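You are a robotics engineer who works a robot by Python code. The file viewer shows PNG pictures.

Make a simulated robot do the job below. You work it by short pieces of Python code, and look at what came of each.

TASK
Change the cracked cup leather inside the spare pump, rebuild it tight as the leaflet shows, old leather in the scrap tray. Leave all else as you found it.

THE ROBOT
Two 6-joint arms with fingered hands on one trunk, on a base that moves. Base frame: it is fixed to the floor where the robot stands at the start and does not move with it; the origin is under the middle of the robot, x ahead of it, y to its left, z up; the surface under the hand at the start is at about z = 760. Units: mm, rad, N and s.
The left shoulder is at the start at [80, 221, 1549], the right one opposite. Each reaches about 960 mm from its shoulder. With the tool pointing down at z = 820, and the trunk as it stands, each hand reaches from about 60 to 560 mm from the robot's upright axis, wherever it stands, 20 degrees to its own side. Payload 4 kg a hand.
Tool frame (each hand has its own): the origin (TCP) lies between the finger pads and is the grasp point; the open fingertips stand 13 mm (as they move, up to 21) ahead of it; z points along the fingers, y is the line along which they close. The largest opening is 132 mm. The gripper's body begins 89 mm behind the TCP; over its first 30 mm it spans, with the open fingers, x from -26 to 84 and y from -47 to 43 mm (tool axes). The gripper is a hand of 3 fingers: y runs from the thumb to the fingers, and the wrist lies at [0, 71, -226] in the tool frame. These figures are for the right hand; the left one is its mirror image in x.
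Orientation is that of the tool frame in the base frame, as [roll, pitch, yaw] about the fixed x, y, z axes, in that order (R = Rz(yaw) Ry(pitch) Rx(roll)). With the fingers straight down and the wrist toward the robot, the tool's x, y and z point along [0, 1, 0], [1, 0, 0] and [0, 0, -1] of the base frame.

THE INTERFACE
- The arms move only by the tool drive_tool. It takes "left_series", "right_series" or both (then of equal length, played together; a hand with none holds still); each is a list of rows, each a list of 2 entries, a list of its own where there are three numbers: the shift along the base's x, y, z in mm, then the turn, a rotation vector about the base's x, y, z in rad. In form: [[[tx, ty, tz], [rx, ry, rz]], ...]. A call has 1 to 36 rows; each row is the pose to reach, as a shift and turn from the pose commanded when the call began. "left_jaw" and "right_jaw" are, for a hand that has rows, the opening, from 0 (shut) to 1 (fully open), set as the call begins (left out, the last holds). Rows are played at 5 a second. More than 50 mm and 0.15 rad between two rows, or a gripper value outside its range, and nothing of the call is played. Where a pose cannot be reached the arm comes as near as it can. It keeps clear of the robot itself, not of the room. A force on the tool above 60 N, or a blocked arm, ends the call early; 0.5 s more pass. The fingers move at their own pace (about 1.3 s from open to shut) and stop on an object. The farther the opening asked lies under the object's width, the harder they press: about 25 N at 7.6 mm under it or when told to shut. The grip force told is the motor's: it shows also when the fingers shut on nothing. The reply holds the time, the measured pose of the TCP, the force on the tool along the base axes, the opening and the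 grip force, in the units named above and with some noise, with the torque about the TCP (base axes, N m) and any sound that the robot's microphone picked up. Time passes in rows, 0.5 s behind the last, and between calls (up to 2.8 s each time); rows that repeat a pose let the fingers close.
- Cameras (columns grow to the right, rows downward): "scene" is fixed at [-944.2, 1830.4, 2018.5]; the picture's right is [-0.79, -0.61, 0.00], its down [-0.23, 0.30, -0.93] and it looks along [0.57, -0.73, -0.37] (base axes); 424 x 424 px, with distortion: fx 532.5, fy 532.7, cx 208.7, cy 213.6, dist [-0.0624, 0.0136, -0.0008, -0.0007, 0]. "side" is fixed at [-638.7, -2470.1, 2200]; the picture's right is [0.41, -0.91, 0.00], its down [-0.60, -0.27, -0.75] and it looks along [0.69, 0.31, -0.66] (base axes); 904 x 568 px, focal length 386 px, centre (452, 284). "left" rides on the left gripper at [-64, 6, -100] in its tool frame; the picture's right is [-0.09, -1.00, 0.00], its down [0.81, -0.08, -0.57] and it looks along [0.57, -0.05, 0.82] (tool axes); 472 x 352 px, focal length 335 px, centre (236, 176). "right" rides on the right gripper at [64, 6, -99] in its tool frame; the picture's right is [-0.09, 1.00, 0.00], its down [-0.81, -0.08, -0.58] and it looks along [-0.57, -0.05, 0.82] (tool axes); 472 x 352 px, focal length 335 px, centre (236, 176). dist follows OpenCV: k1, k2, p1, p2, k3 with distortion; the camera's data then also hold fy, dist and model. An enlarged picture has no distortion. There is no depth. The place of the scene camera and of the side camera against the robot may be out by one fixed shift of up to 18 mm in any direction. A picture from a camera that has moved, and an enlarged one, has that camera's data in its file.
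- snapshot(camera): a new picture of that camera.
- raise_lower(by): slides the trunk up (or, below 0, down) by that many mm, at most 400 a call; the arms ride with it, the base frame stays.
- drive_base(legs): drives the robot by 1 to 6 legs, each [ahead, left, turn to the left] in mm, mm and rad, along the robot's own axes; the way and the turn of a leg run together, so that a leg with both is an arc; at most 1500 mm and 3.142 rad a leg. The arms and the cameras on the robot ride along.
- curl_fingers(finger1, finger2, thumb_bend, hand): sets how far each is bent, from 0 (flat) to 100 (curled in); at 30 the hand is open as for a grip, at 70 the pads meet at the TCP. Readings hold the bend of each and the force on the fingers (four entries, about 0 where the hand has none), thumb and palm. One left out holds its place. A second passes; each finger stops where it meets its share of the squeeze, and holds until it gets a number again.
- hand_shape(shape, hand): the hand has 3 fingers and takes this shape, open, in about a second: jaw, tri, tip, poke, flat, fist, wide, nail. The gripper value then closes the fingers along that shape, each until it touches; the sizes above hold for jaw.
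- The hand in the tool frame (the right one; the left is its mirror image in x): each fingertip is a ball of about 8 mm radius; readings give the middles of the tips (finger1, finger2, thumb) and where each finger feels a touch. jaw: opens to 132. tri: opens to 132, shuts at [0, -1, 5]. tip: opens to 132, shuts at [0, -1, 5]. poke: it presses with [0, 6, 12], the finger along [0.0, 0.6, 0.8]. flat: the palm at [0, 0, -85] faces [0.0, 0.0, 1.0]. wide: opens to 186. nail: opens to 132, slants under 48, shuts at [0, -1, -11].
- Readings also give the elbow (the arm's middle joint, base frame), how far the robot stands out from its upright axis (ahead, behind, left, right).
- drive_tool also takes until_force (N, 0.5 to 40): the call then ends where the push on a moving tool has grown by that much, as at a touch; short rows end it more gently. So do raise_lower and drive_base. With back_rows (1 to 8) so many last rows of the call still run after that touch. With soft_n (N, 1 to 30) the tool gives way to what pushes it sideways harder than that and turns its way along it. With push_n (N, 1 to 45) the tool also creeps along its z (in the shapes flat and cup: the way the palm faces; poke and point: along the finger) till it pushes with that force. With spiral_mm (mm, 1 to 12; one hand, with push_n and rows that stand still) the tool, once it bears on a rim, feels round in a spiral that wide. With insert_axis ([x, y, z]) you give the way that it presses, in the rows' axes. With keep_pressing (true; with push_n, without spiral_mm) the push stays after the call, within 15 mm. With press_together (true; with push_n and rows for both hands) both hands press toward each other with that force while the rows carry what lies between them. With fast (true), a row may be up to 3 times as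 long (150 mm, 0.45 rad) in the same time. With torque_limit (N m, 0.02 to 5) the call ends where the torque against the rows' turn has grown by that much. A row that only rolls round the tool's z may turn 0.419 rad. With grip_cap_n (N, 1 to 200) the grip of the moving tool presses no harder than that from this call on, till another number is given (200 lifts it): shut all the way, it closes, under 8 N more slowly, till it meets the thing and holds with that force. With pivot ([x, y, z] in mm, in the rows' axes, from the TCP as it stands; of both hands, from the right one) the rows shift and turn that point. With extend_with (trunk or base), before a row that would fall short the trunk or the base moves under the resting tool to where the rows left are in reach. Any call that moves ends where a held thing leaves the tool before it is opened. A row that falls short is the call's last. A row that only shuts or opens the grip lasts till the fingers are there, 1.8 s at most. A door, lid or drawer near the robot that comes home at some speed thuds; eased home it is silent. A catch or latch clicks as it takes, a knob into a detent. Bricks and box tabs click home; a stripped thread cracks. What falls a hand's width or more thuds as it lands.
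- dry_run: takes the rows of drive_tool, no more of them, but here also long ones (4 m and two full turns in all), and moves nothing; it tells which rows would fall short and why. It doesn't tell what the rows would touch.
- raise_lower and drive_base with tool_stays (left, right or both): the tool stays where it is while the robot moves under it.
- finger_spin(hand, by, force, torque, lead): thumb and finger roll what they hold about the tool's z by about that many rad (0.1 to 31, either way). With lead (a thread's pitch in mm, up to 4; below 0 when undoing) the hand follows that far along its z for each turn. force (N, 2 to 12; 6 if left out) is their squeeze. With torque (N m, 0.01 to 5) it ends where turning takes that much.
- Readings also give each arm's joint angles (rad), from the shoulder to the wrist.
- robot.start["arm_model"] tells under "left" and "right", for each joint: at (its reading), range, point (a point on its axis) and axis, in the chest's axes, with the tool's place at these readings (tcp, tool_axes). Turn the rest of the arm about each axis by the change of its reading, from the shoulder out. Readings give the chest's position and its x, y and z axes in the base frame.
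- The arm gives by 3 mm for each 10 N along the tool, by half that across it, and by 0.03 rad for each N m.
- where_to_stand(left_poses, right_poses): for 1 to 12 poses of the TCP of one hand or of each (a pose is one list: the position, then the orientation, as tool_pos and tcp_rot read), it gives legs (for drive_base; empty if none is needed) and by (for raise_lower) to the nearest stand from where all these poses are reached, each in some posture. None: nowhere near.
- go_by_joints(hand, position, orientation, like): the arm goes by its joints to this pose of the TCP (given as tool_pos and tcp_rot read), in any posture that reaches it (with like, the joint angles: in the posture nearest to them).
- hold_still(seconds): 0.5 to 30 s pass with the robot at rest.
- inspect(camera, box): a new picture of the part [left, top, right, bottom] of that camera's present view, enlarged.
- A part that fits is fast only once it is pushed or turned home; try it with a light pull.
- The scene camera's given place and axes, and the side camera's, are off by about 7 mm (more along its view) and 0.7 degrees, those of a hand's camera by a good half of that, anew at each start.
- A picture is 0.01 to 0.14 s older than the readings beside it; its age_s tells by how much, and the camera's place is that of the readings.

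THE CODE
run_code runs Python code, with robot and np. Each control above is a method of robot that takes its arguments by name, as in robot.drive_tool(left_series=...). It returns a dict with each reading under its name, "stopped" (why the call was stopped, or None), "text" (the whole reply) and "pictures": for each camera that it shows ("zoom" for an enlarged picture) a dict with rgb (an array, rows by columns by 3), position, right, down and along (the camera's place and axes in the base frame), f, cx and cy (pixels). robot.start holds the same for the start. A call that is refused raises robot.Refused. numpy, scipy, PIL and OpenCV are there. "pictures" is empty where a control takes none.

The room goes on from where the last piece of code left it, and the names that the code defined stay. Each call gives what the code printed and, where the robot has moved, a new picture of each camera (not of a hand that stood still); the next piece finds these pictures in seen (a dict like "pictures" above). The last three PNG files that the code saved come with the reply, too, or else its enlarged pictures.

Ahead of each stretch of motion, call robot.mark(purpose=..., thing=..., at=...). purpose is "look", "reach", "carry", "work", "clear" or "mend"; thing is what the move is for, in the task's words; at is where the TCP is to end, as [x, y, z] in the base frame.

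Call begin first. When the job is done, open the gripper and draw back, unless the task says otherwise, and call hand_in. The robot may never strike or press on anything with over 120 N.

Request:
begin()

```text
The code runs in /workdir/runs/start0.
t: 0.0
left_tool_pos: [600.4, 221.4, 931.4]
left_tcp_rot: [-3.138, 0.001, 1.57]
left_contact_force: [0.3, -0.1, 0.9]
left_torque: [0.02, -0.01, -0.03]
left_grip_width: 131.9
left_gripper_force: 0.0
left_shape: jaw
left_bend: [30.0, 30.0, 30.0]
left_finger forces: [0.0, 0.0, 0.0, 0.0, 0.0, 0.0]
left_fingertips: [[-11.8, 73.9, 5.1], [12.7, 73.9, 5.5], [-0.3, -75.1, 3.8]]
left_joint angles: [0.0, 0.679, 0.0, 0.642, 0.0, -2.018, 0.0]
left_elbow: [341.7, 223.7, 1279.3]
right_tool_pos: [565.3, -44.1, 934.0]
right_tcp_rot: [-3.14, 0.0, 1.571]
right_contact_force: [-0.8, -0.8, 0.2]
right_torque: [-0.01, 0.0, -0.05]
right_grip_width: 131.7
right_gripper_force: 0.0
right_shape: jaw
right_bend: [30.0, 30.0, 30.0]
right_finger forces: [0.0, 0.0, 0.0, 0.0, 0.1, 0.0]
right_fingertips: [[12.0, 73.4, 5.6], [-12.0, 74.0, 5.1], [-0.3, -74.3, 3.3]]
right_joint angles: [-0.307, 0.637, 0.0, 0.721, 0.218, -2.021, 0.335]
right_elbow: [317.4, -146.2, 1272.0]
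trunk travel left (down, up): [-802.0, 38.0]
robot x, y, heading: [-0.5, 2.1, 0.001]
stands out: [726.0, 290.0, 293.0, 310.0]
chest position: [4.9, 0.8, 1548.8]
chest axes: [[1.0, 0.0, -0.0035], [0.0, 1.0, -0.0005], [0.0035, 0.0005, 1.0]]
at 0 s; pictures: scene, right, left, side
```

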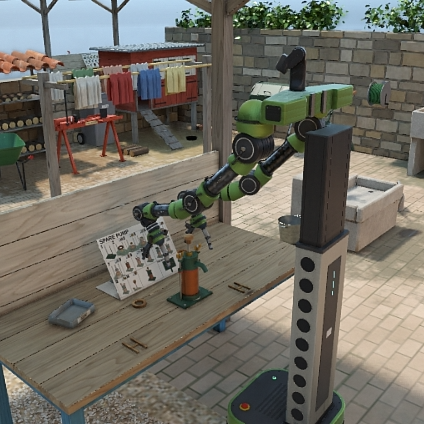

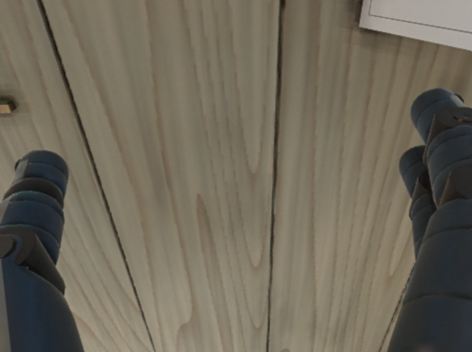

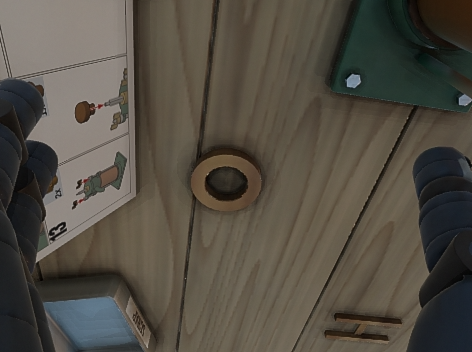

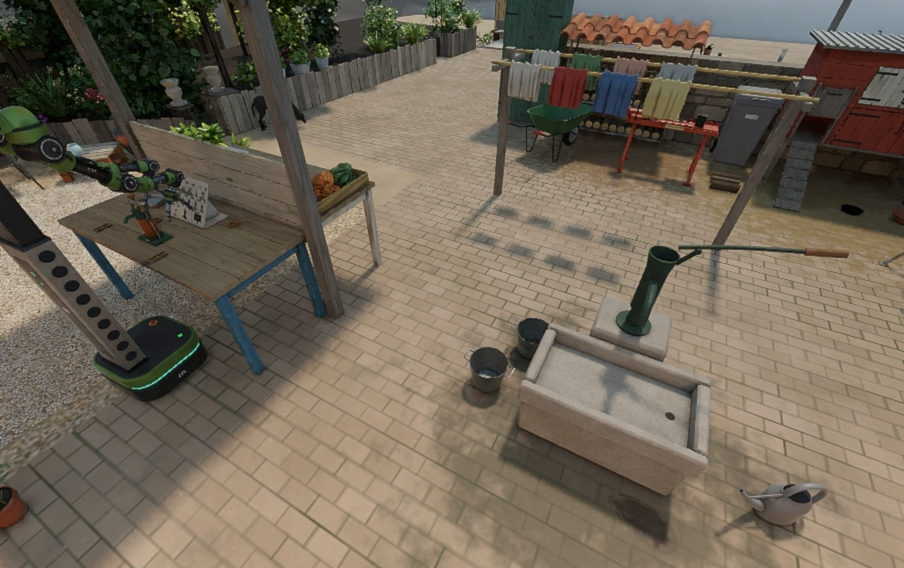

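```python
from PIL import Image
import cv2
def save(p,name,scale=1):
    im=Image.fromarray(np.asarray(p['rgb']).astype(np.uint8))
    if scale!=1: im=im.resize((int(im.width*scale),int(im.height*scale)),Image.LANCZOS)
    im.save(name)
r=robot.inspect(camera='scene',box=[90,220,185,305]); z=r['pictures']['zoom']; print(r['text']); print(z['rgb'].shape, {k:v for k,v in z.items() if k!='rgb'}); save(z,'a.png',2)
r=robot.inspect(camera='scene',box=[150,225,230,315]); z2=r['pictures']['zoom']; save(z2,'b.png',2)
r=robot.inspect(camera='scene',box=[30,200,290,400]); z3=r['pictures']['zoom']; save(z3,'c.png',2)
print(robot.start.keys())
print(robot.start['arm_model'])
```

```text
4.44 times; it has an f, cx and cy of its own
(424, 424, 3) {'position': array([-944.2, 1830.4, 2018.5]), 'right': array([-0.7919, -0.6106,  0.    ]), 'down': array([-0.2288,  0.2968, -0.9271]), 'along': array([ 0.5661, -0.7342, -0.3747]), 'f': 2362.3, 'cx': 528.9, 'cy': -5.9, 'age_s': 0.073}
dict_keys(['stopped', 'text', 't', 'left_tool_pos', 'left_tcp_rot', 'left_contact_force', 'left_torque', 'left_grip_width', 'left_gripper_force', 'left_shape', 'left_bend', 'left_finger forces', 'left_fingertips', 'left_joint angles', 'left_elbow', 'right_tool_pos', 'right_tcp_rot', 'right_contact_force', 'right_torque', 'right_grip_width', 'right_gripper_force', 'right_shape', 'right_bend', 'right_finger forces', 'right_fingertips', 'right_joint angles', 'right_elbow', 'trunk travel left (down, up)', 'robot x, y, heading', 'stands out', 'chest position', 'chest axes', 'pictures', 'arm_model'])
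{'left': {'at': [0.0, 0.67946, 0.0, 0.64193, -0.00017, -2.01725, -0.00017], 'range': [[-1.8675, 1.8675], [-1.15192, 2.16421], [0.0, 0.0], [0.03491, 2.56563], [-2.86234, 2.86234], [-2.00713, 2.00713], [-3.00197, 3.00197]], 'point': [[74.3, 220.0, 104.1], [74.6, 220.1, 0.5], [145.6, 220.1, -86.8], [340.7, 220.2, -266.4], [437.6, 220.2, -329.9], [663.2, 220.2, -386.5], [618.5, 220.3, -440.4]], 'axis': [[-0.0035, -0.0005, 1.0], [0.0, -1.0, -0.0005], [0.0, 0.0, 0.0], [0.0, -1.0, -0.0005], [-0.9699, -0.0001, 0.2435], [-0.0001, -1.0, -0.0007], [0.6384, -0.0006, 0.7697]], 'slides': [False, False, False, False, False, False, False], 'tcp': [593.7, 220.4, -612.6], 'tool_axes': [[0.0003, 1.0, 0.0005], [1.0, -0.0003, 0.0057], [0.0057, 0.0005, -1.0]]}, 'right': {'at': [-0.30805, 0.63652, 0.0, 0.721, 0.21729, -2.02039, 0.3351], 'range': [[-1.8675, 1.8675], [-1.15192, 2.16421], [0.0, 0.0], [0.03491, 2.56563], [-2.86234, 2.86234], [-2.00713, 2.00713], [-3.00197, 3.00197]], 'point': [[74.3, -221.7, 103.9], [74.6, -221.6, 0.3], [138.7, -201.3, -89.9], [317.1, -144.6, -277.8], [411.6, -114.6, -337.7], [628.4, -45.7, -386.2], [583.7, -45.7, -440.0]], 'axis': [[0.0035, 0.0005, -1.0], [0.3031, -0.953, 0.0006], [0.0, 0.0, 0.0], [0.3031, -0.953, 0.0006], [0.9321, 0.2964, -0.2083], [0.2532, -0.9443, -0.2103], [-0.6384, 0.0002, -0.7697]], 'slides': [False, False, False, False, False, False, False], 'tcp': [558.9, -45.6, -612.2], 'tool_axes': [[-0.0001, 1.0, 0.0004], [1.0, 0.0001, 0.0057], [0.0057, 0.0004, -1.0]]}}
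at 0 s; pictures: a.png, b.png, c.png
```

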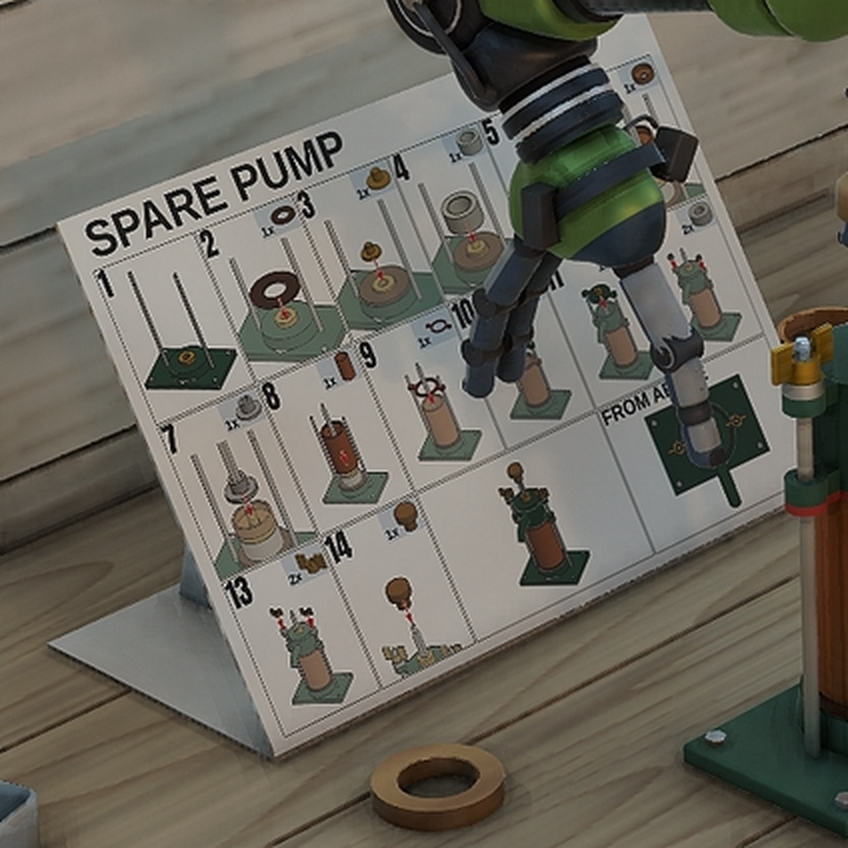

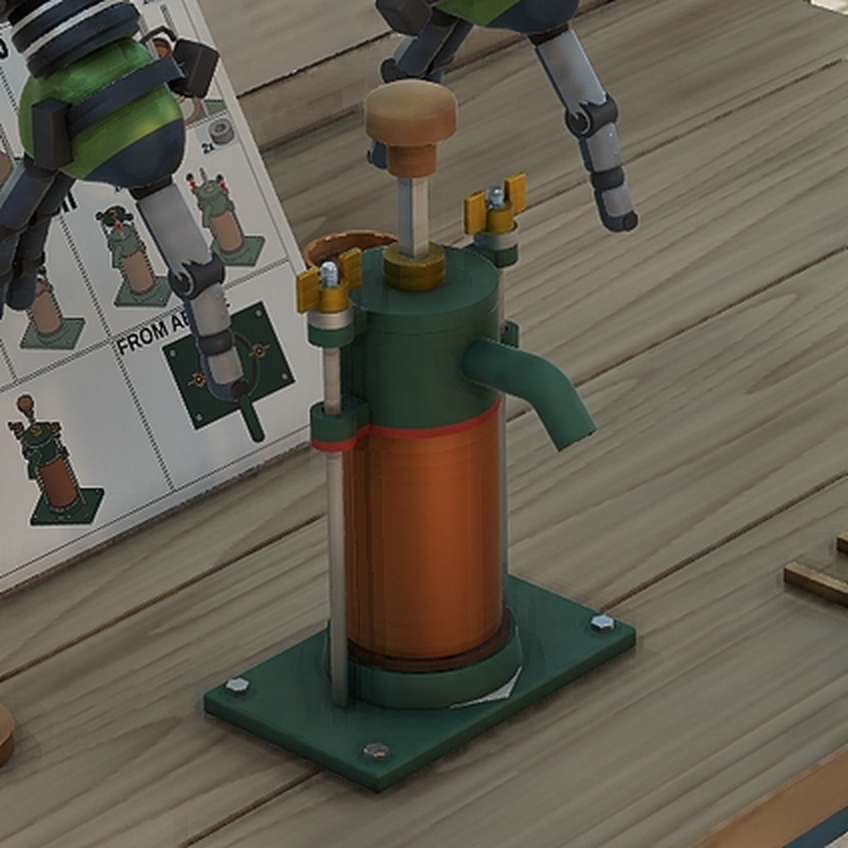

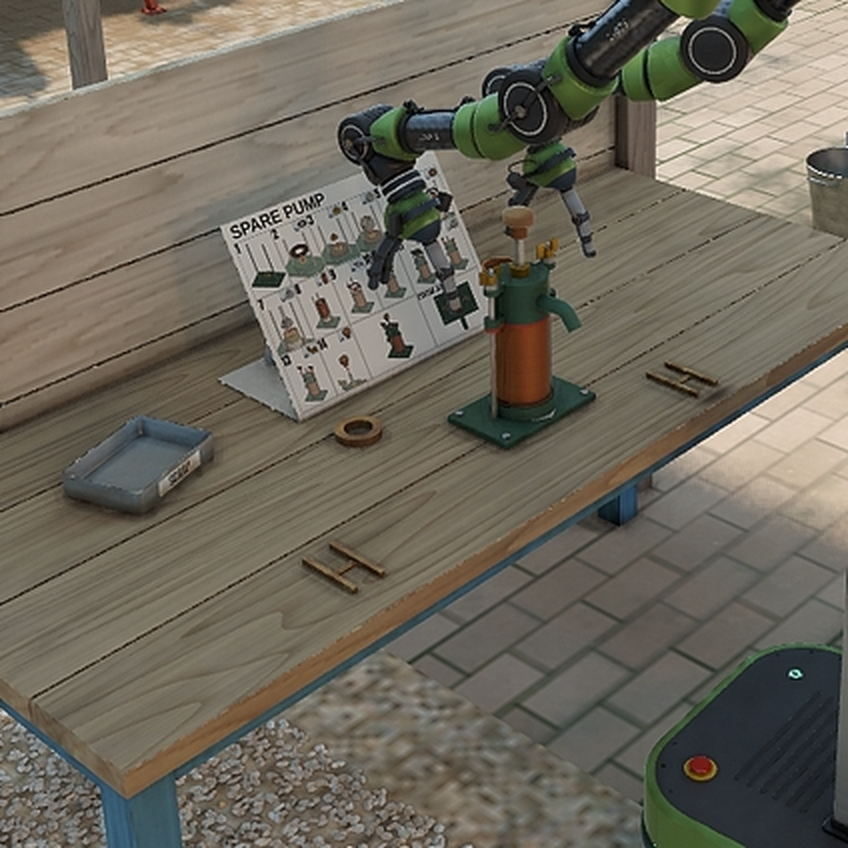

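```python
def zoom(cam,box,name=None,scale=2):
    r=robot.inspect(camera=cam,box=box); z=r['pictures']['zoom']
    if name: save(z,name,scale)
    return z
za=zoom('scene',[95,238,145,288],'a.png',2.4)
zb=zoom('side',[110,165,230,260],'b.png',1.5)
zc=zoom('left',[0,0,236,290],'c.png',2.5)
print(za['f'],zb['f'],zc['f'],zb['rgb'].shape,zc['rgb'].shape)
```

```text
4481.3 2306.9 406.2 (568, 904, 3) (352, 472, 3)
at 0 s; pictures: a.png, b.png, c.png
```

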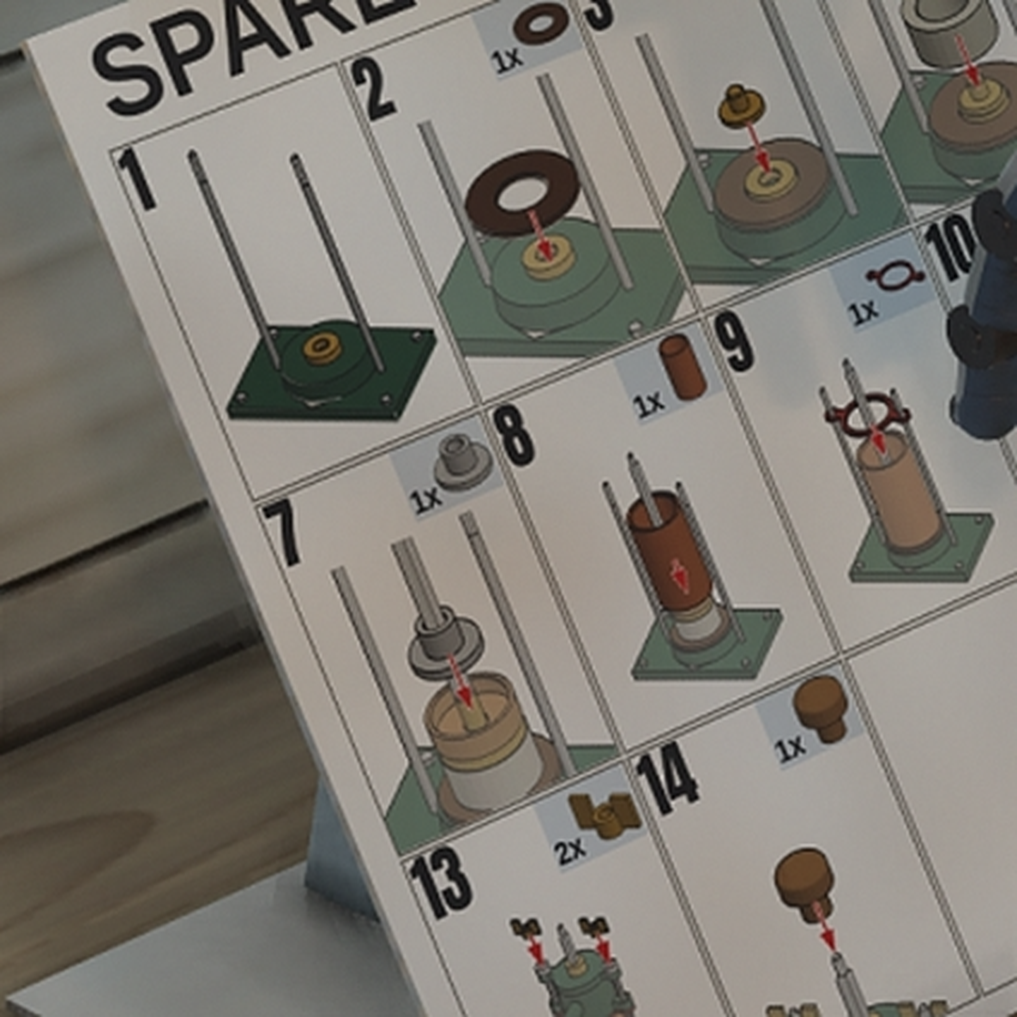

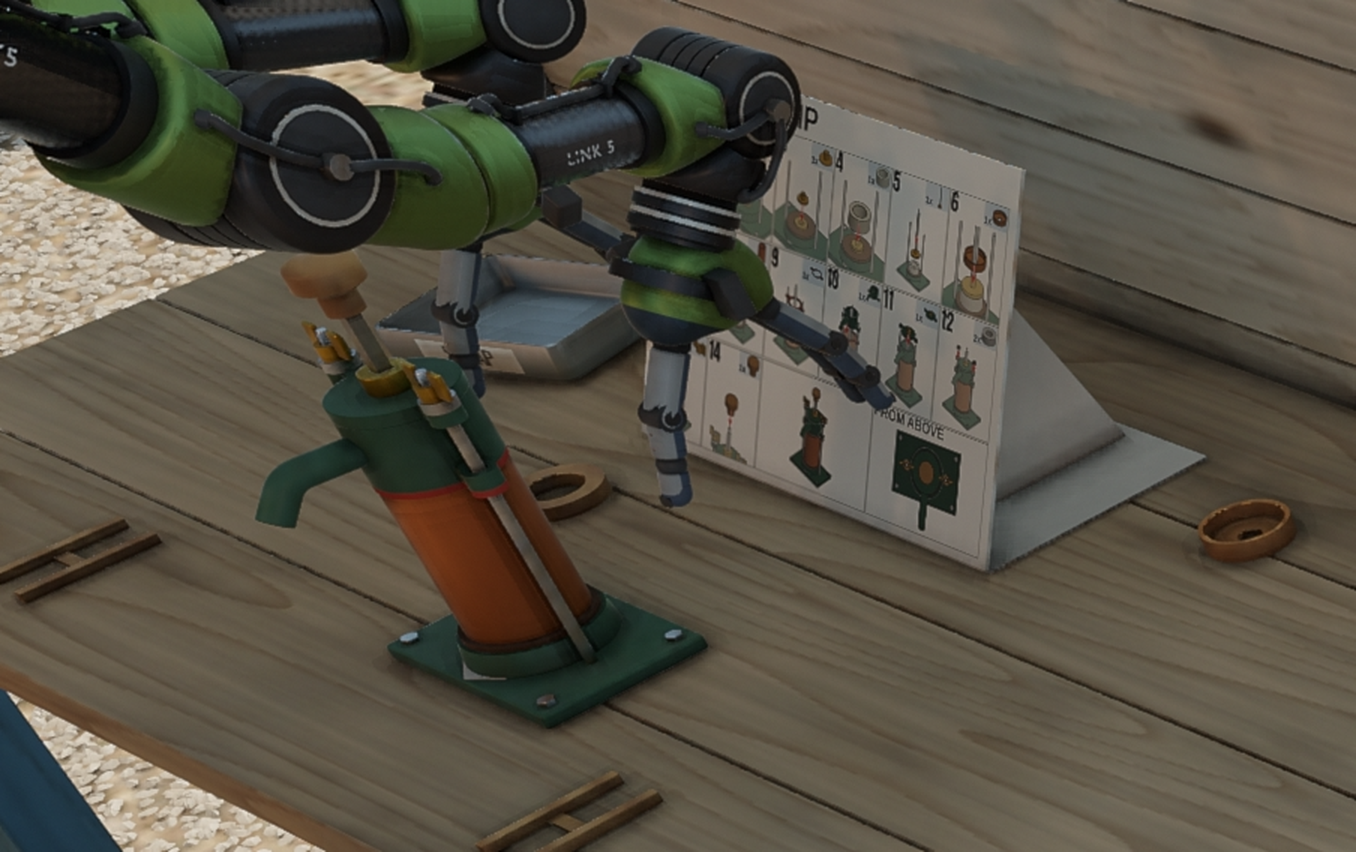

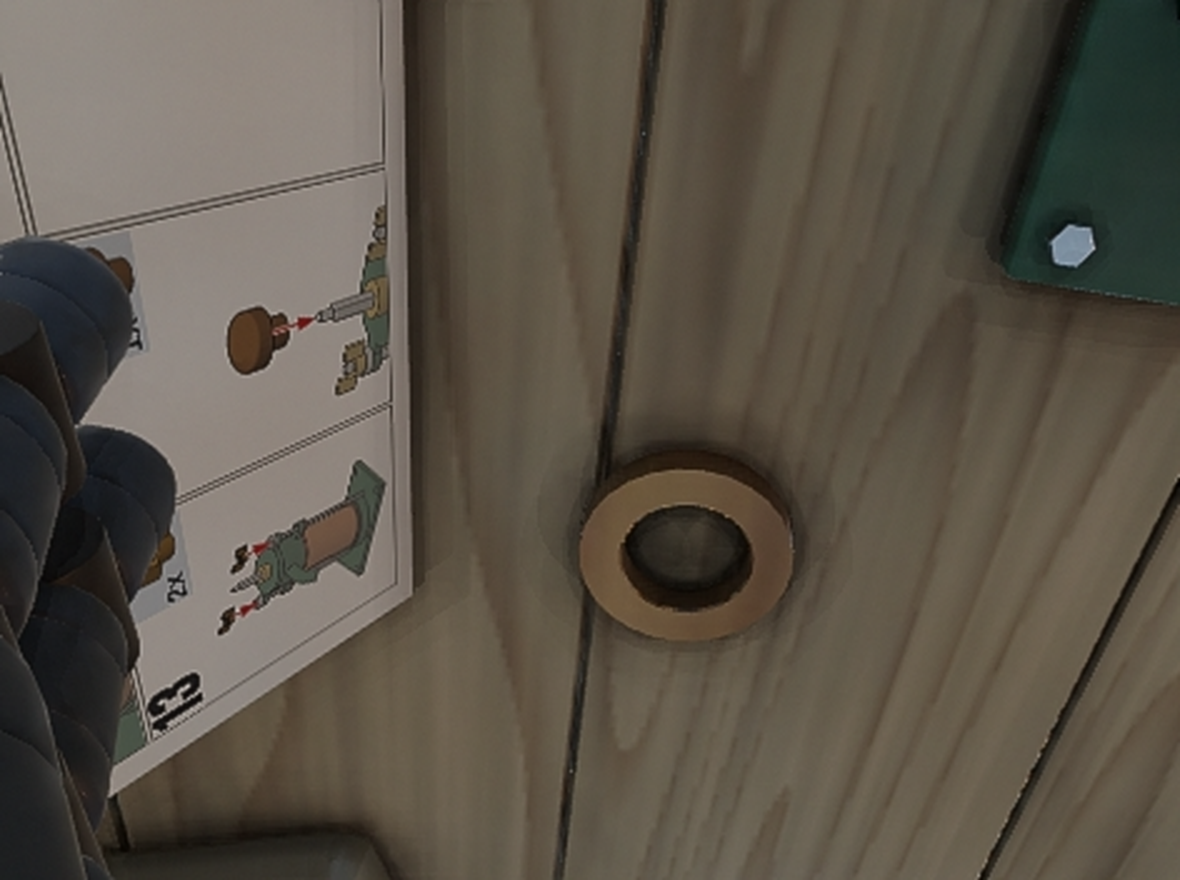

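```python
za=zoom('side',[178,178,212,220],'a.png',1.8)
zb=zoom('scene',[128,222,180,274],'b.png',2.4)
zc=zoom('scene',[165,228,215,278],'c.png',2.4)
```

```text
at 0 s; pictures: a.png, b.png, c.png
```

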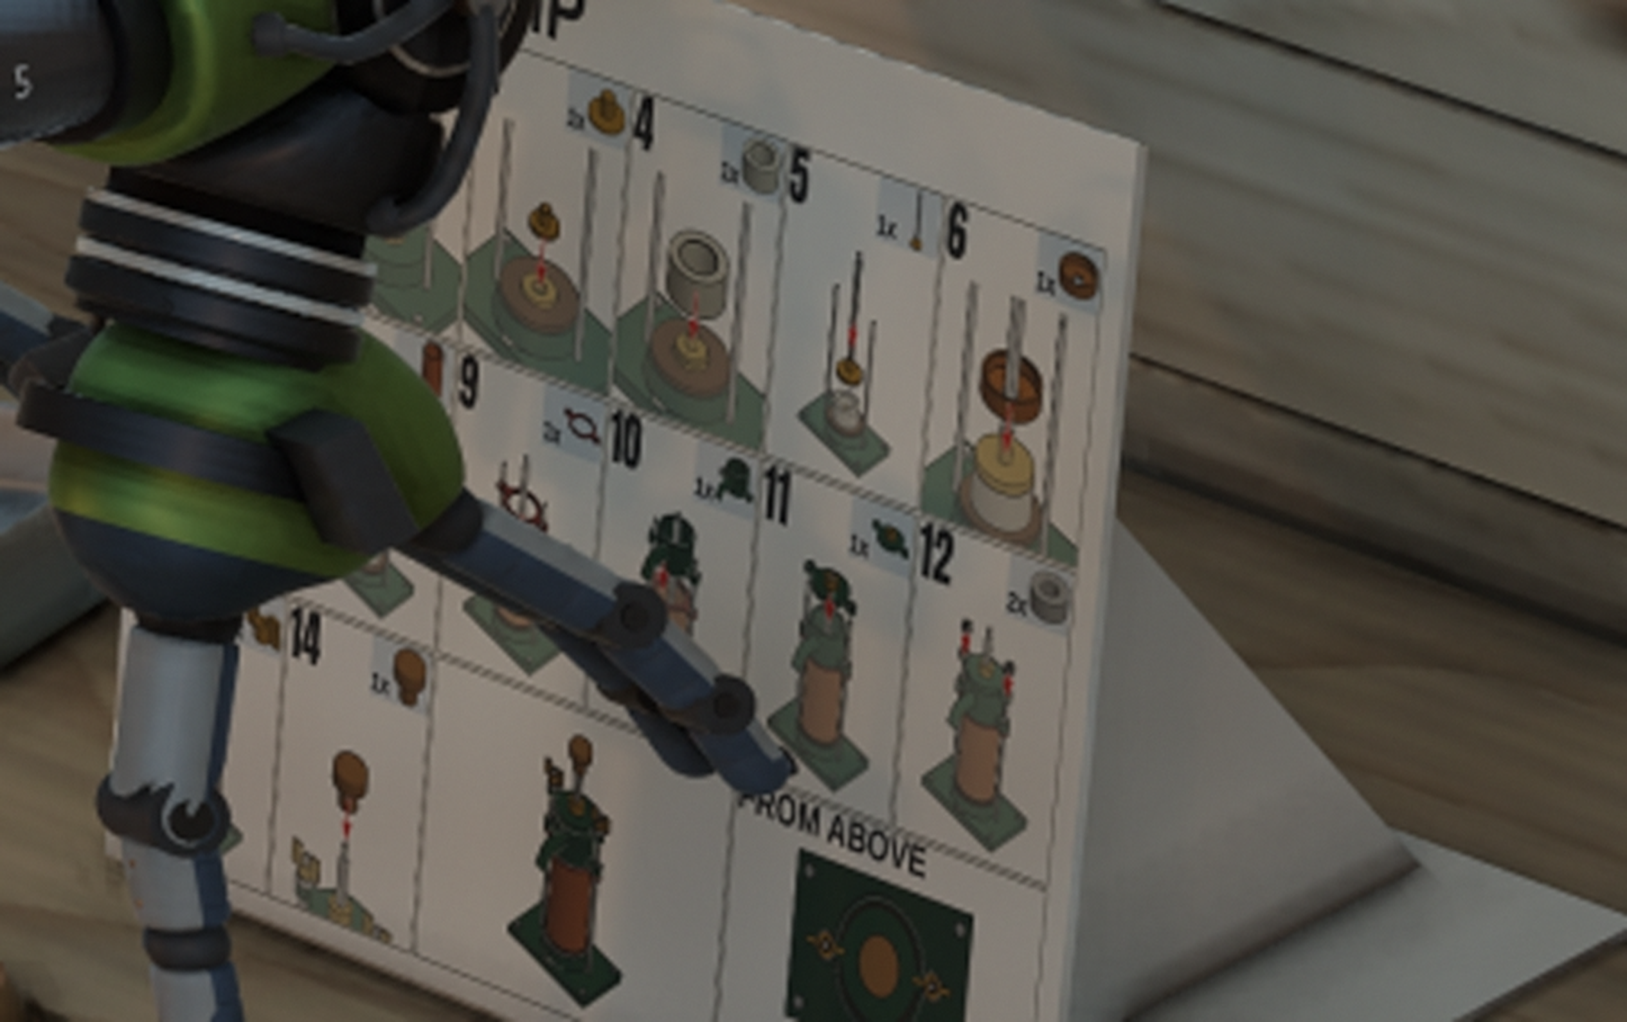

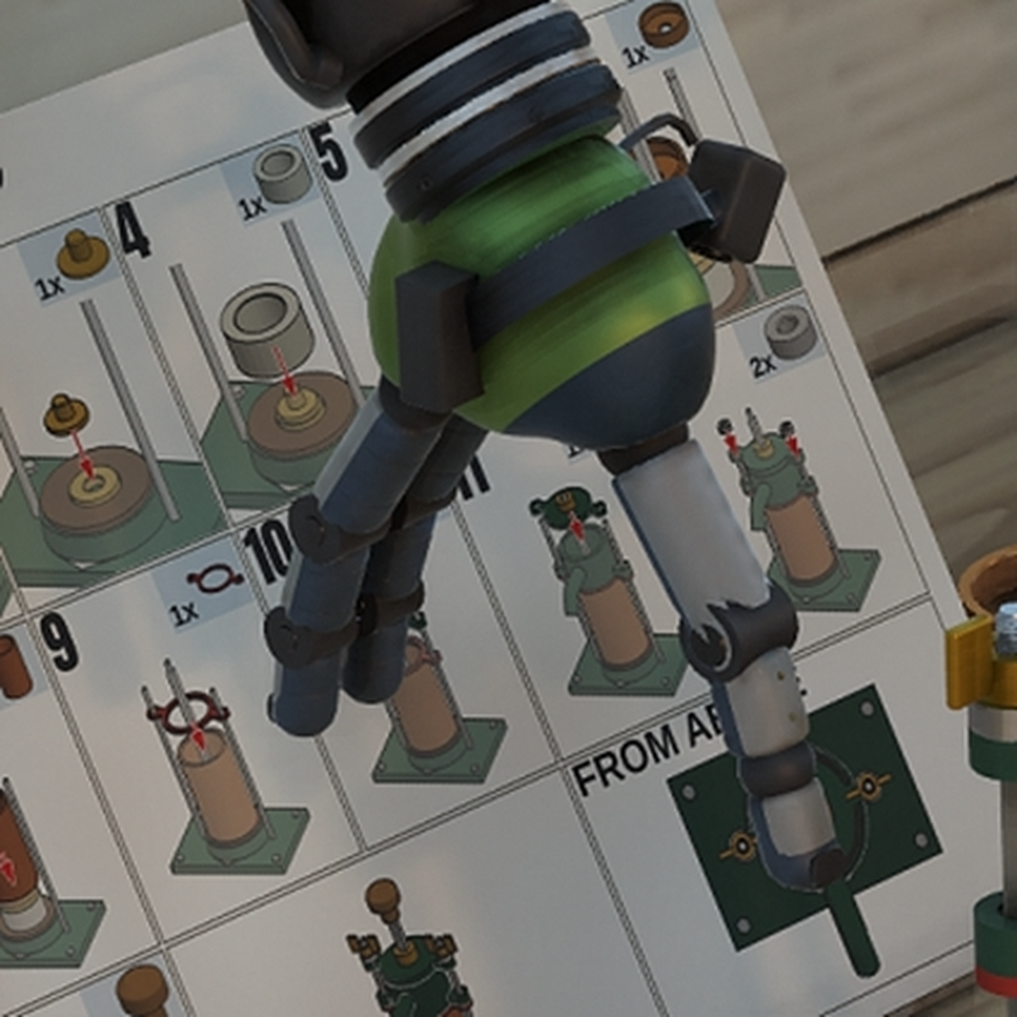

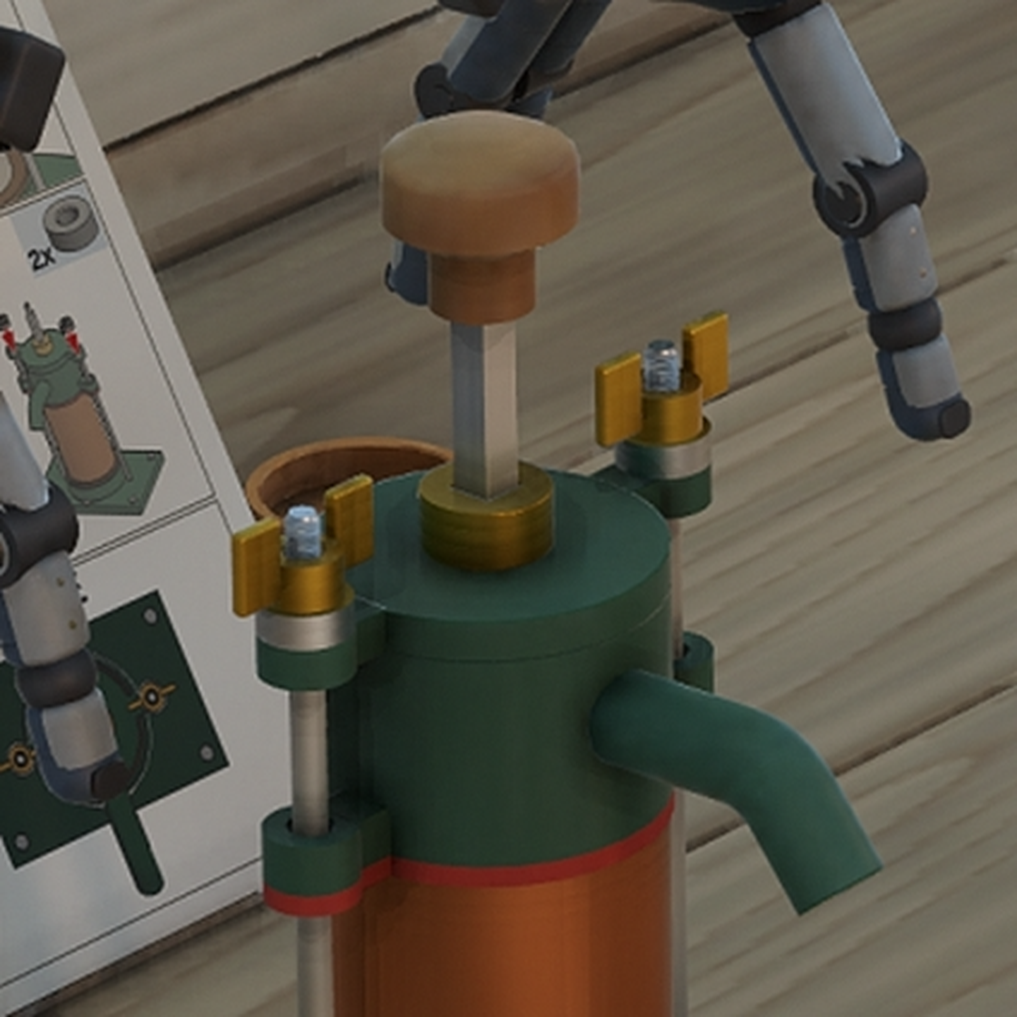

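```python
import time, pickle
Z={}
Z['sc_pump']=zoom('scene',[155,232,233,310],'a.png',2.5)
Z['si_pump']=zoom('side',[105,185,195,250],'b.png',1.5)
Z['l0']=robot.start['pictures']['left']; Z['r0']=robot.start['pictures']['right']
save(Z['l0'],'c.png',3)
for k,z in Z.items(): print(k,{a:b for a,b in z.items() if a!='rgb'})
print(robot.start['pictures']['scene'].keys())
```

```text
sc_pump {'position': array([-944.2, 1830.4, 2018.5]), 'right': array([-0.7919, -0.6106,  0.    ]), 'down': array([-0.2288,  0.2968, -0.9271]), 'along': array([ 0.5661, -0.7342, -0.3747]), 'f': 2885.3, 'cx': 291.7, 'cy': -99.8, 'age_s': 0.073}
si_pump {'position': array([ -638.7, -2470.1,  2200. ]), 'right': array([ 0.4142, -0.9102,  0.    ]), 'down': array([-0.597 , -0.2716, -0.7549]), 'along': array([ 0.6871,  0.3127, -0.6559]), 'f': 3371.6, 'cx': 3091.0, 'cy': 865.1, 'age_s': 0.098}
l0 {'position': array([ 606.5,  156.7, 1031. ]), 'right': array([-0.9957, -0.0927,  0.0029]), 'down': array([-0.0743,  0.8149,  0.5748]), 'along': array([-0.0557,  0.5721, -0.8183]), 'f': 334.6, 'cx': 236.0, 'cy': 176.0, 'age_s': 0.055}
r0 {'position': array([ 571.2,   20.1, 1032.6]), 'right': array([ 9.957e-01, -9.270e-02, -2.000e-04]), 'down': array([-0.0756, -0.8134,  0.5768]), 'along': array([-0.0536, -0.5743, -0.8169]), 'f': 334.6, 'cx': 236.0, 'cy': 176.0, 'age_s': 0.03}
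dict_keys(['position', 'right', 'down', 'along', 'f', 'cx', 'cy', 'fy', 'dist', 'model', 'age_s', 'rgb'])
at 0 s; pictures: a.png, b.png, c.png
```

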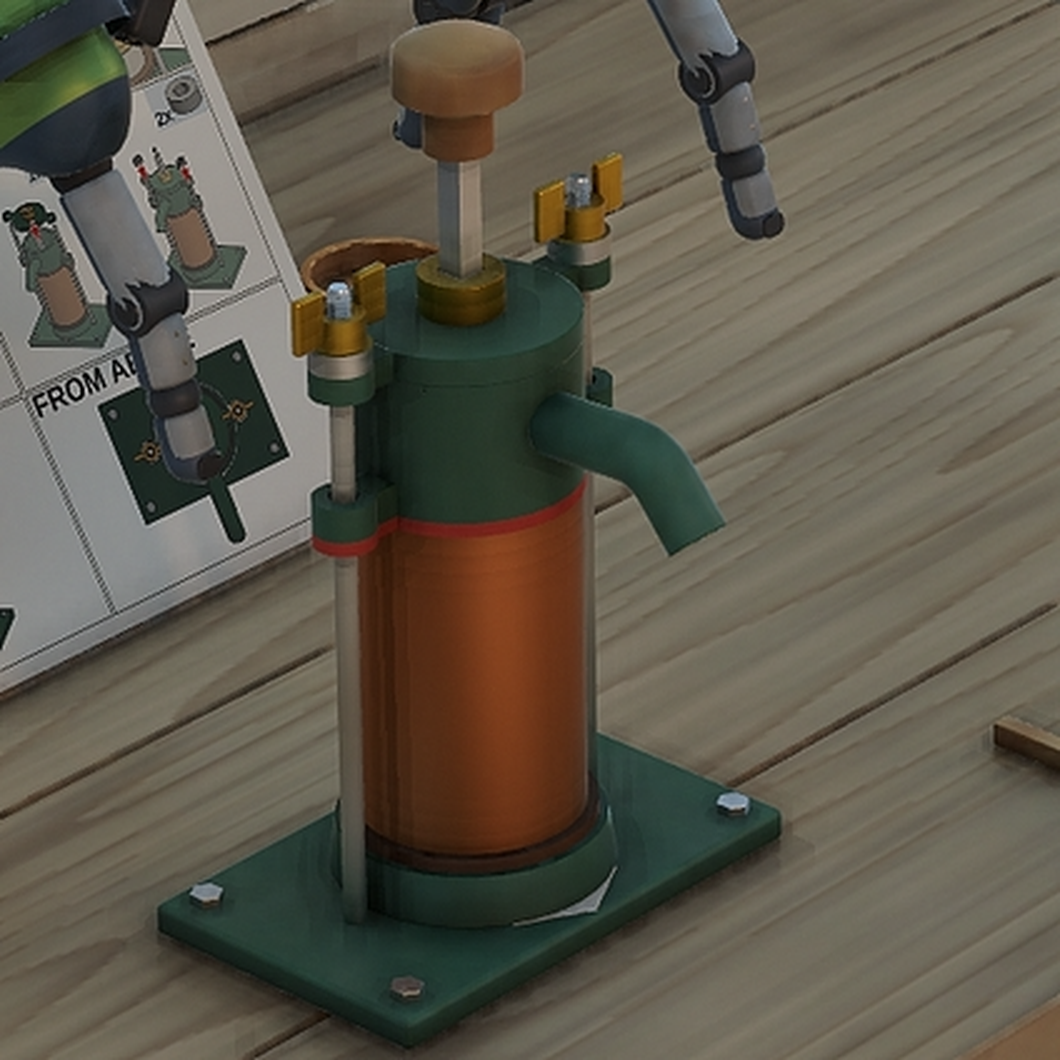

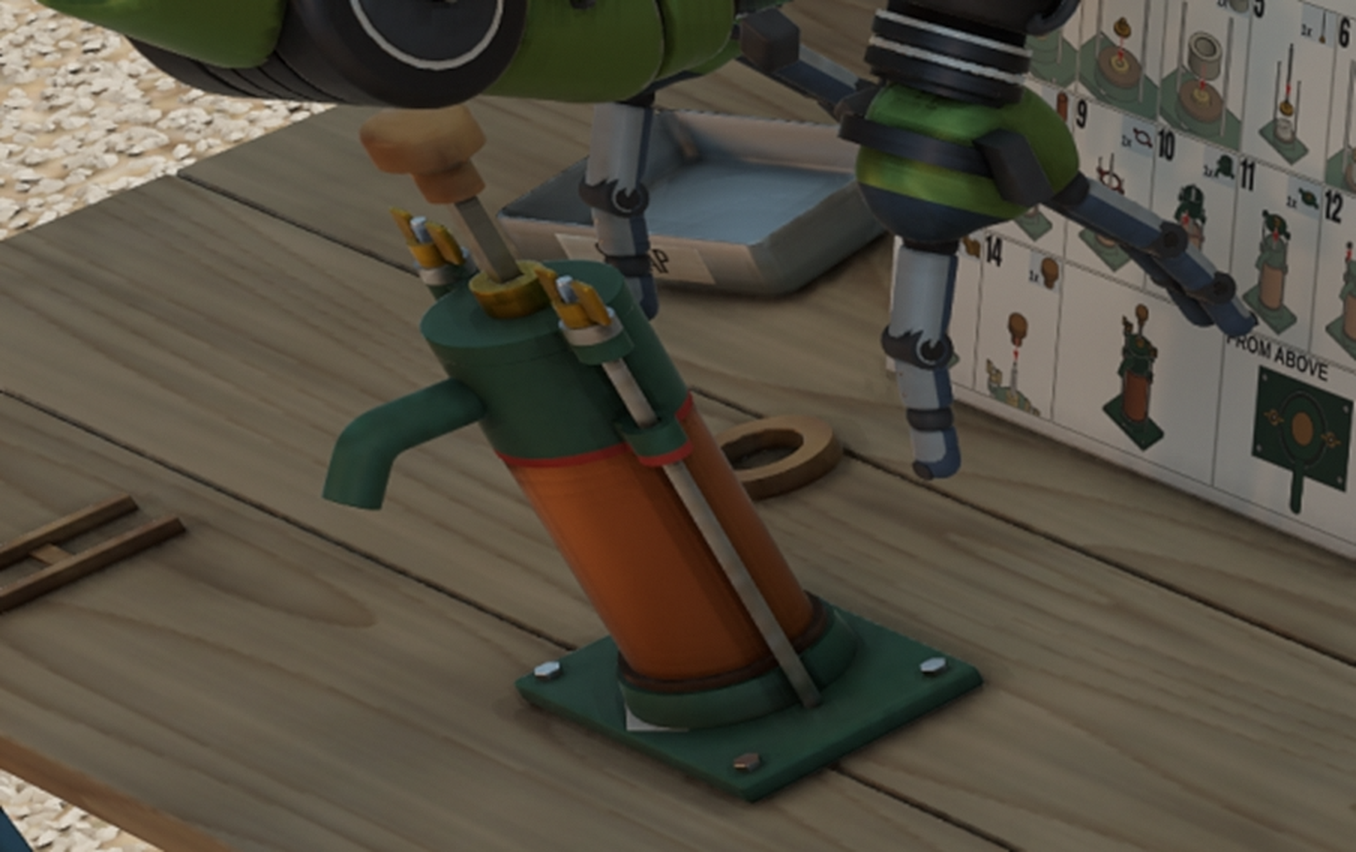

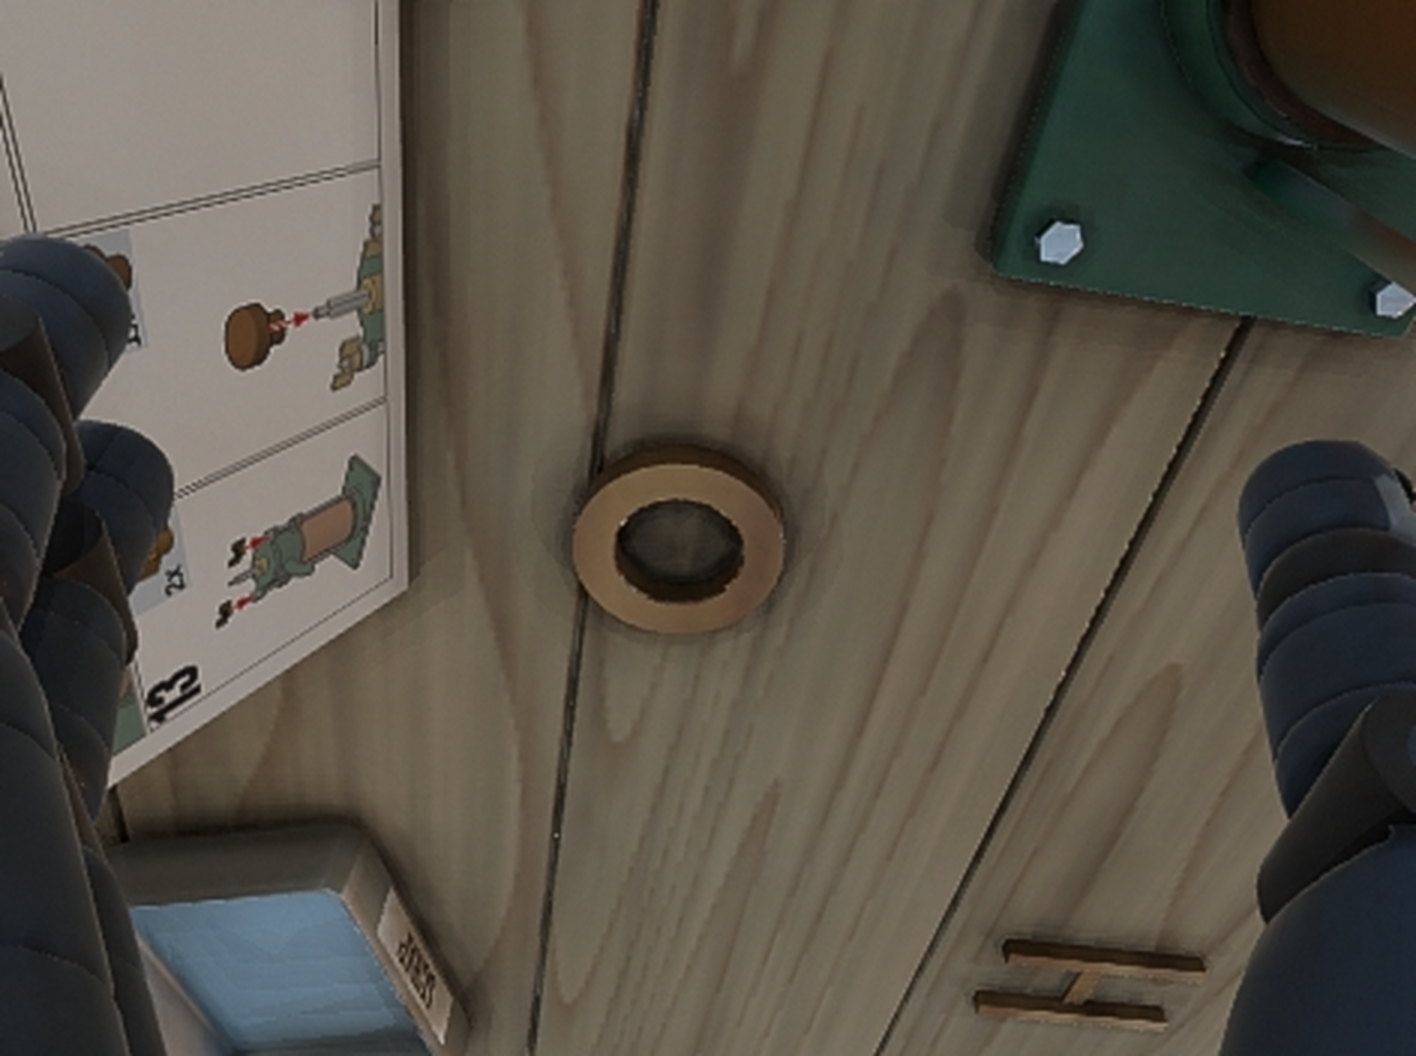

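```python
from scipy.spatial.transform import Rotation as Rot
from scipy.optimize import least_squares
np.set_printoptions(precision=2,suppress=True,linewidth=160)
def RPY(r): return Rot.from_euler('xyz',r).as_matrix()
def RV(v): return Rot.from_rotvec(v).as_matrix()
def camR(p):
    M=np.array([p['right'],p['down'],p['along']],float).T
    u,s,vt=np.linalg.svd(M); return u@vt
CORR={c:np.zeros(6) for c in ['scene','side','left','right']}
def campose(p,cam,corr=None):
    c=CORR[cam] if corr is None else corr
    R=camR(p); return np.array(p['position'])+R@c[:3], R@RV(c[3:])
def proj(p,cam,X,corr=None):
    o,R=campose(p,cam,corr); Y=(np.atleast_2d(X)-o)@R
    uv=Y[:,:2]/Y[:,2:3]*p['f']+np.array([p['cx'],p['cy']]); return uv if np.ndim(X)>1 else uv[0]
def ray(p,cam,uv,s=1):
    o,R=campose(p,cam); d=R@np.array([(uv[0]/s-p['cx'])/p['f'],(uv[1]/s-p['cy'])/p['f'],1]); return o,d/np.linalg.norm(d)
def onz(p,cam,uv,z,s=1):
    o,d=ray(p,cam,uv,s); return o+d*(z-o[2])/d[2]
def tri(rays):
    A=np.zeros((3,3));b=np.zeros(3)
    for o,d in rays:
        M=np.eye(3)-np.outer(d,d);A+=M;b+=M@o
    X=np.linalg.solve(A,b); return X,[float(np.linalg.norm(np.cross(X-o,d))) for o,d in rays]
def tipw(st,h,i): return np.array(st[h+'_tool_pos'])+RPY(st[h+'_tcp_rot'])@np.array(st[h+'_fingertips'][i])
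S0=robot.start
Z['sc_all']=zoom('scene',[30,200,290,400]); Z['si_all']=zoom('side',[110,165,230,260]); Z['sc_leaf']=zoom('scene',[90,220,185,305])
OBS=[]
def ob(key,cam,s,**pts):
    for n,uv in pts.items(): OBS.append((key,cam,n,np.array(uv,float)/s))
ob('sc_pump','scene',2.5,bA=(206,893),bB=(407,987),bC=(733,802),tL=(339,286),tR=(579,177),Rth=(757,215),Lth=(193,452),spout=(697,540))
ob('si_pump','side',1.5,bB=(547,669),bC=(747,761),bD=(932,665),tL=(418,221),tR=(564,282),Rth=(936,458),Lth=(638,298),spout=(352,502),ring=(767,441))
ob('l0','left',3,bA=(1060,242),bB=(1393,299),ring=(679,548),leafL=(407,590))
ob('sc_leaf','scene',2,ring=(438,777),leafL=(275,757),Lf2=(480,381))
ob('si_all','side',1.5,leafR=(989,571),Rf1=(873,393))
ob('r0','right',1,leafR=(360,27))
KNOWN={'Rth':tipw(S0,'right',2),'Lth':tipw(S0,'left',2),'Lf2':tipw(S0,'left',1),'Rf1':tipw(S0,'right',1)}
print(KNOWN)
def BA(verbose=True,extra=None):
    names=sorted({o[2] for o in OBS}-set(KNOWN)); cams=list(CORR)
    x0=[CORR[c] for c in cams]
    for n in names:
        rs=[ray(Z[k],c,uv) for k,c,m,uv in OBS if m==n]
        x0.append(tri(rs)[0] if len(rs)>1 else rs[0][0]+rs[0][1]*(770-rs[0][0][2])/rs[0][1][2])
    x0=np.concatenate(x0)
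    def un(x):
        C={c:x[6*i:6*i+6] for i,c in enumerate(cams)}; P={n:x[24+3*i:27+3*i] for i,n in enumerate(names)}; P.update(KNOWN); return C,P
    def res(x):
        C,P=un(x); r=[]
        for k,c,n,uv in OBS:
            d=np.linalg.norm(P[n]-Z[k]['position']); e=(proj(Z[k],c,P[n],C[c])-uv)*d/Z[k]['f']
            r+=list(e/(1.5 if n in KNOWN else 0.7))
        for c in cams:
            r+=list(C[c]/([12]*3+[0.01]*3 if c in('scene','side') else [2.5]*3+[0.005]*3))
        for i,n in enumerate(names): r+=list((P[n]-x0[24+3*i:27+3*i])/300)
        if extra: r+=list(extra(P))
        return np.array(r)
    s=least_squares(res,x0,x_scale='jac'); C,P=un(s.x)
    for c in cams: CORR[c]=C[c].copy()
    if verbose:
        for c in cams: print(c,C[c][:3],np.degrees(C[c][3:]))
        for n in P:
            print(n,P[n],[ (k,np.round((proj(Z[k],c,P[n])-uv)*np.linalg.norm(P[n]-Z[k]['position'])/Z[k]['f'],1).tolist()) for k,c,m,uv in OBS if m==n])
    return P
def ex(P):
    zs=[P[b][2] for b in('bA','bB','bC','bD')]
    return list((np.array(zs)-np.mean(zs))/0.3)+list((P['bA']+P['bC']-P['bB']-P['bD'])/0.3)+[(P['tL'][2]-P['tR'][2])/0.3]+list(((P['tL']+P['tR'])/2-(P['bA']+P['bC'])/2)[:2]/0.3)+[(P['leafL'][2]-P['leafR'][2])/0.5]
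P=BA(extra=ex)
```

```text
{'Rth': array([490.99, -44.42, 930.82]), 'Lth': array([525.29, 221.16, 927.87]), 'Lf2': array([674.29, 234.04, 925.62]), 'Rf1': array([639.29, -56.08, 928.78])}
scene [ 4.1   6.04 -7.84] [ 1.03 -0.08  0.32]
side [  9.63 -18.48  -6.6 ] [-0.54 -0.17 -0.56]
left [-2.57  1.14  0.72] [-0.02 -0.1   0.03]
right [ 2.05  0.71 -0.45] [-0.03  0.13  0.07]
bA [508.13 239.89 772.81] [('sc_pump', [0.6, 0.2]), ('l0', [0.1, 0.5])]
bB [413.78 246.38 772.76] [('sc_pump', [0.3, 0.4]), ('si_pump', [0.7, -1.2]), ('l0', [0.1, -0.4])]
bC [402.91  82.46 772.83] [('sc_pump', [0.4, 0.4]), ('si_pump', [-0.3, -0.0])]
bD [497.04  76.09 772.87] [('si_pump', [0.9, -0.3])]
leafL [690.84 380.79 762.66] [('l0', [0.4, -0.3]), ('sc_leaf', [-0.4, -0.3])]
leafR [662.11 -42.81 762.66] [('si_all', [-0.1, 0.1]), ('r0', [0.1, 0.0])]
ring [601.13 350.77 769.15] [('si_pump', [-0.4, 1.2]), ('l0', [-0.9, 0.3]), ('sc_leaf', [-0.1, -1.0])]
spout [351.43 168.12 926.61] [('sc_pump', [-0.1, -0.1]), ('si_pump', [-0.0, 0.1])]
tL [ 459.41  218.96 1006.1 ] [('sc_pump', [0.1, 0.8]), ('si_pump', [-0.3, -0.3])]
tR [ 451.99  103.02 1006.06] [('sc_pump', [-0.2, 0.1]), ('si_pump', [-0.5, 0.0])]
Rth [490.99 -44.42 930.82] [('sc_pump', [-1.6, -3.4]), ('si_pump', [-1.2, -2.3])]
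Lth [525.29 221.16 927.87] [('sc_pump', [-0.4, -0.2]), ('si_pump', [-2.1, 1.5])]
Lf2 [674.29 234.04 925.62] [('sc_leaf', [-0.6, 1.6])]
Rf1 [639.29 -56.08 928.78] [('si_all', [3.6, 2.2])]
at 0 s; pictures: 013_zoom.png, 014_zoom.png, 015_zoom.png
```

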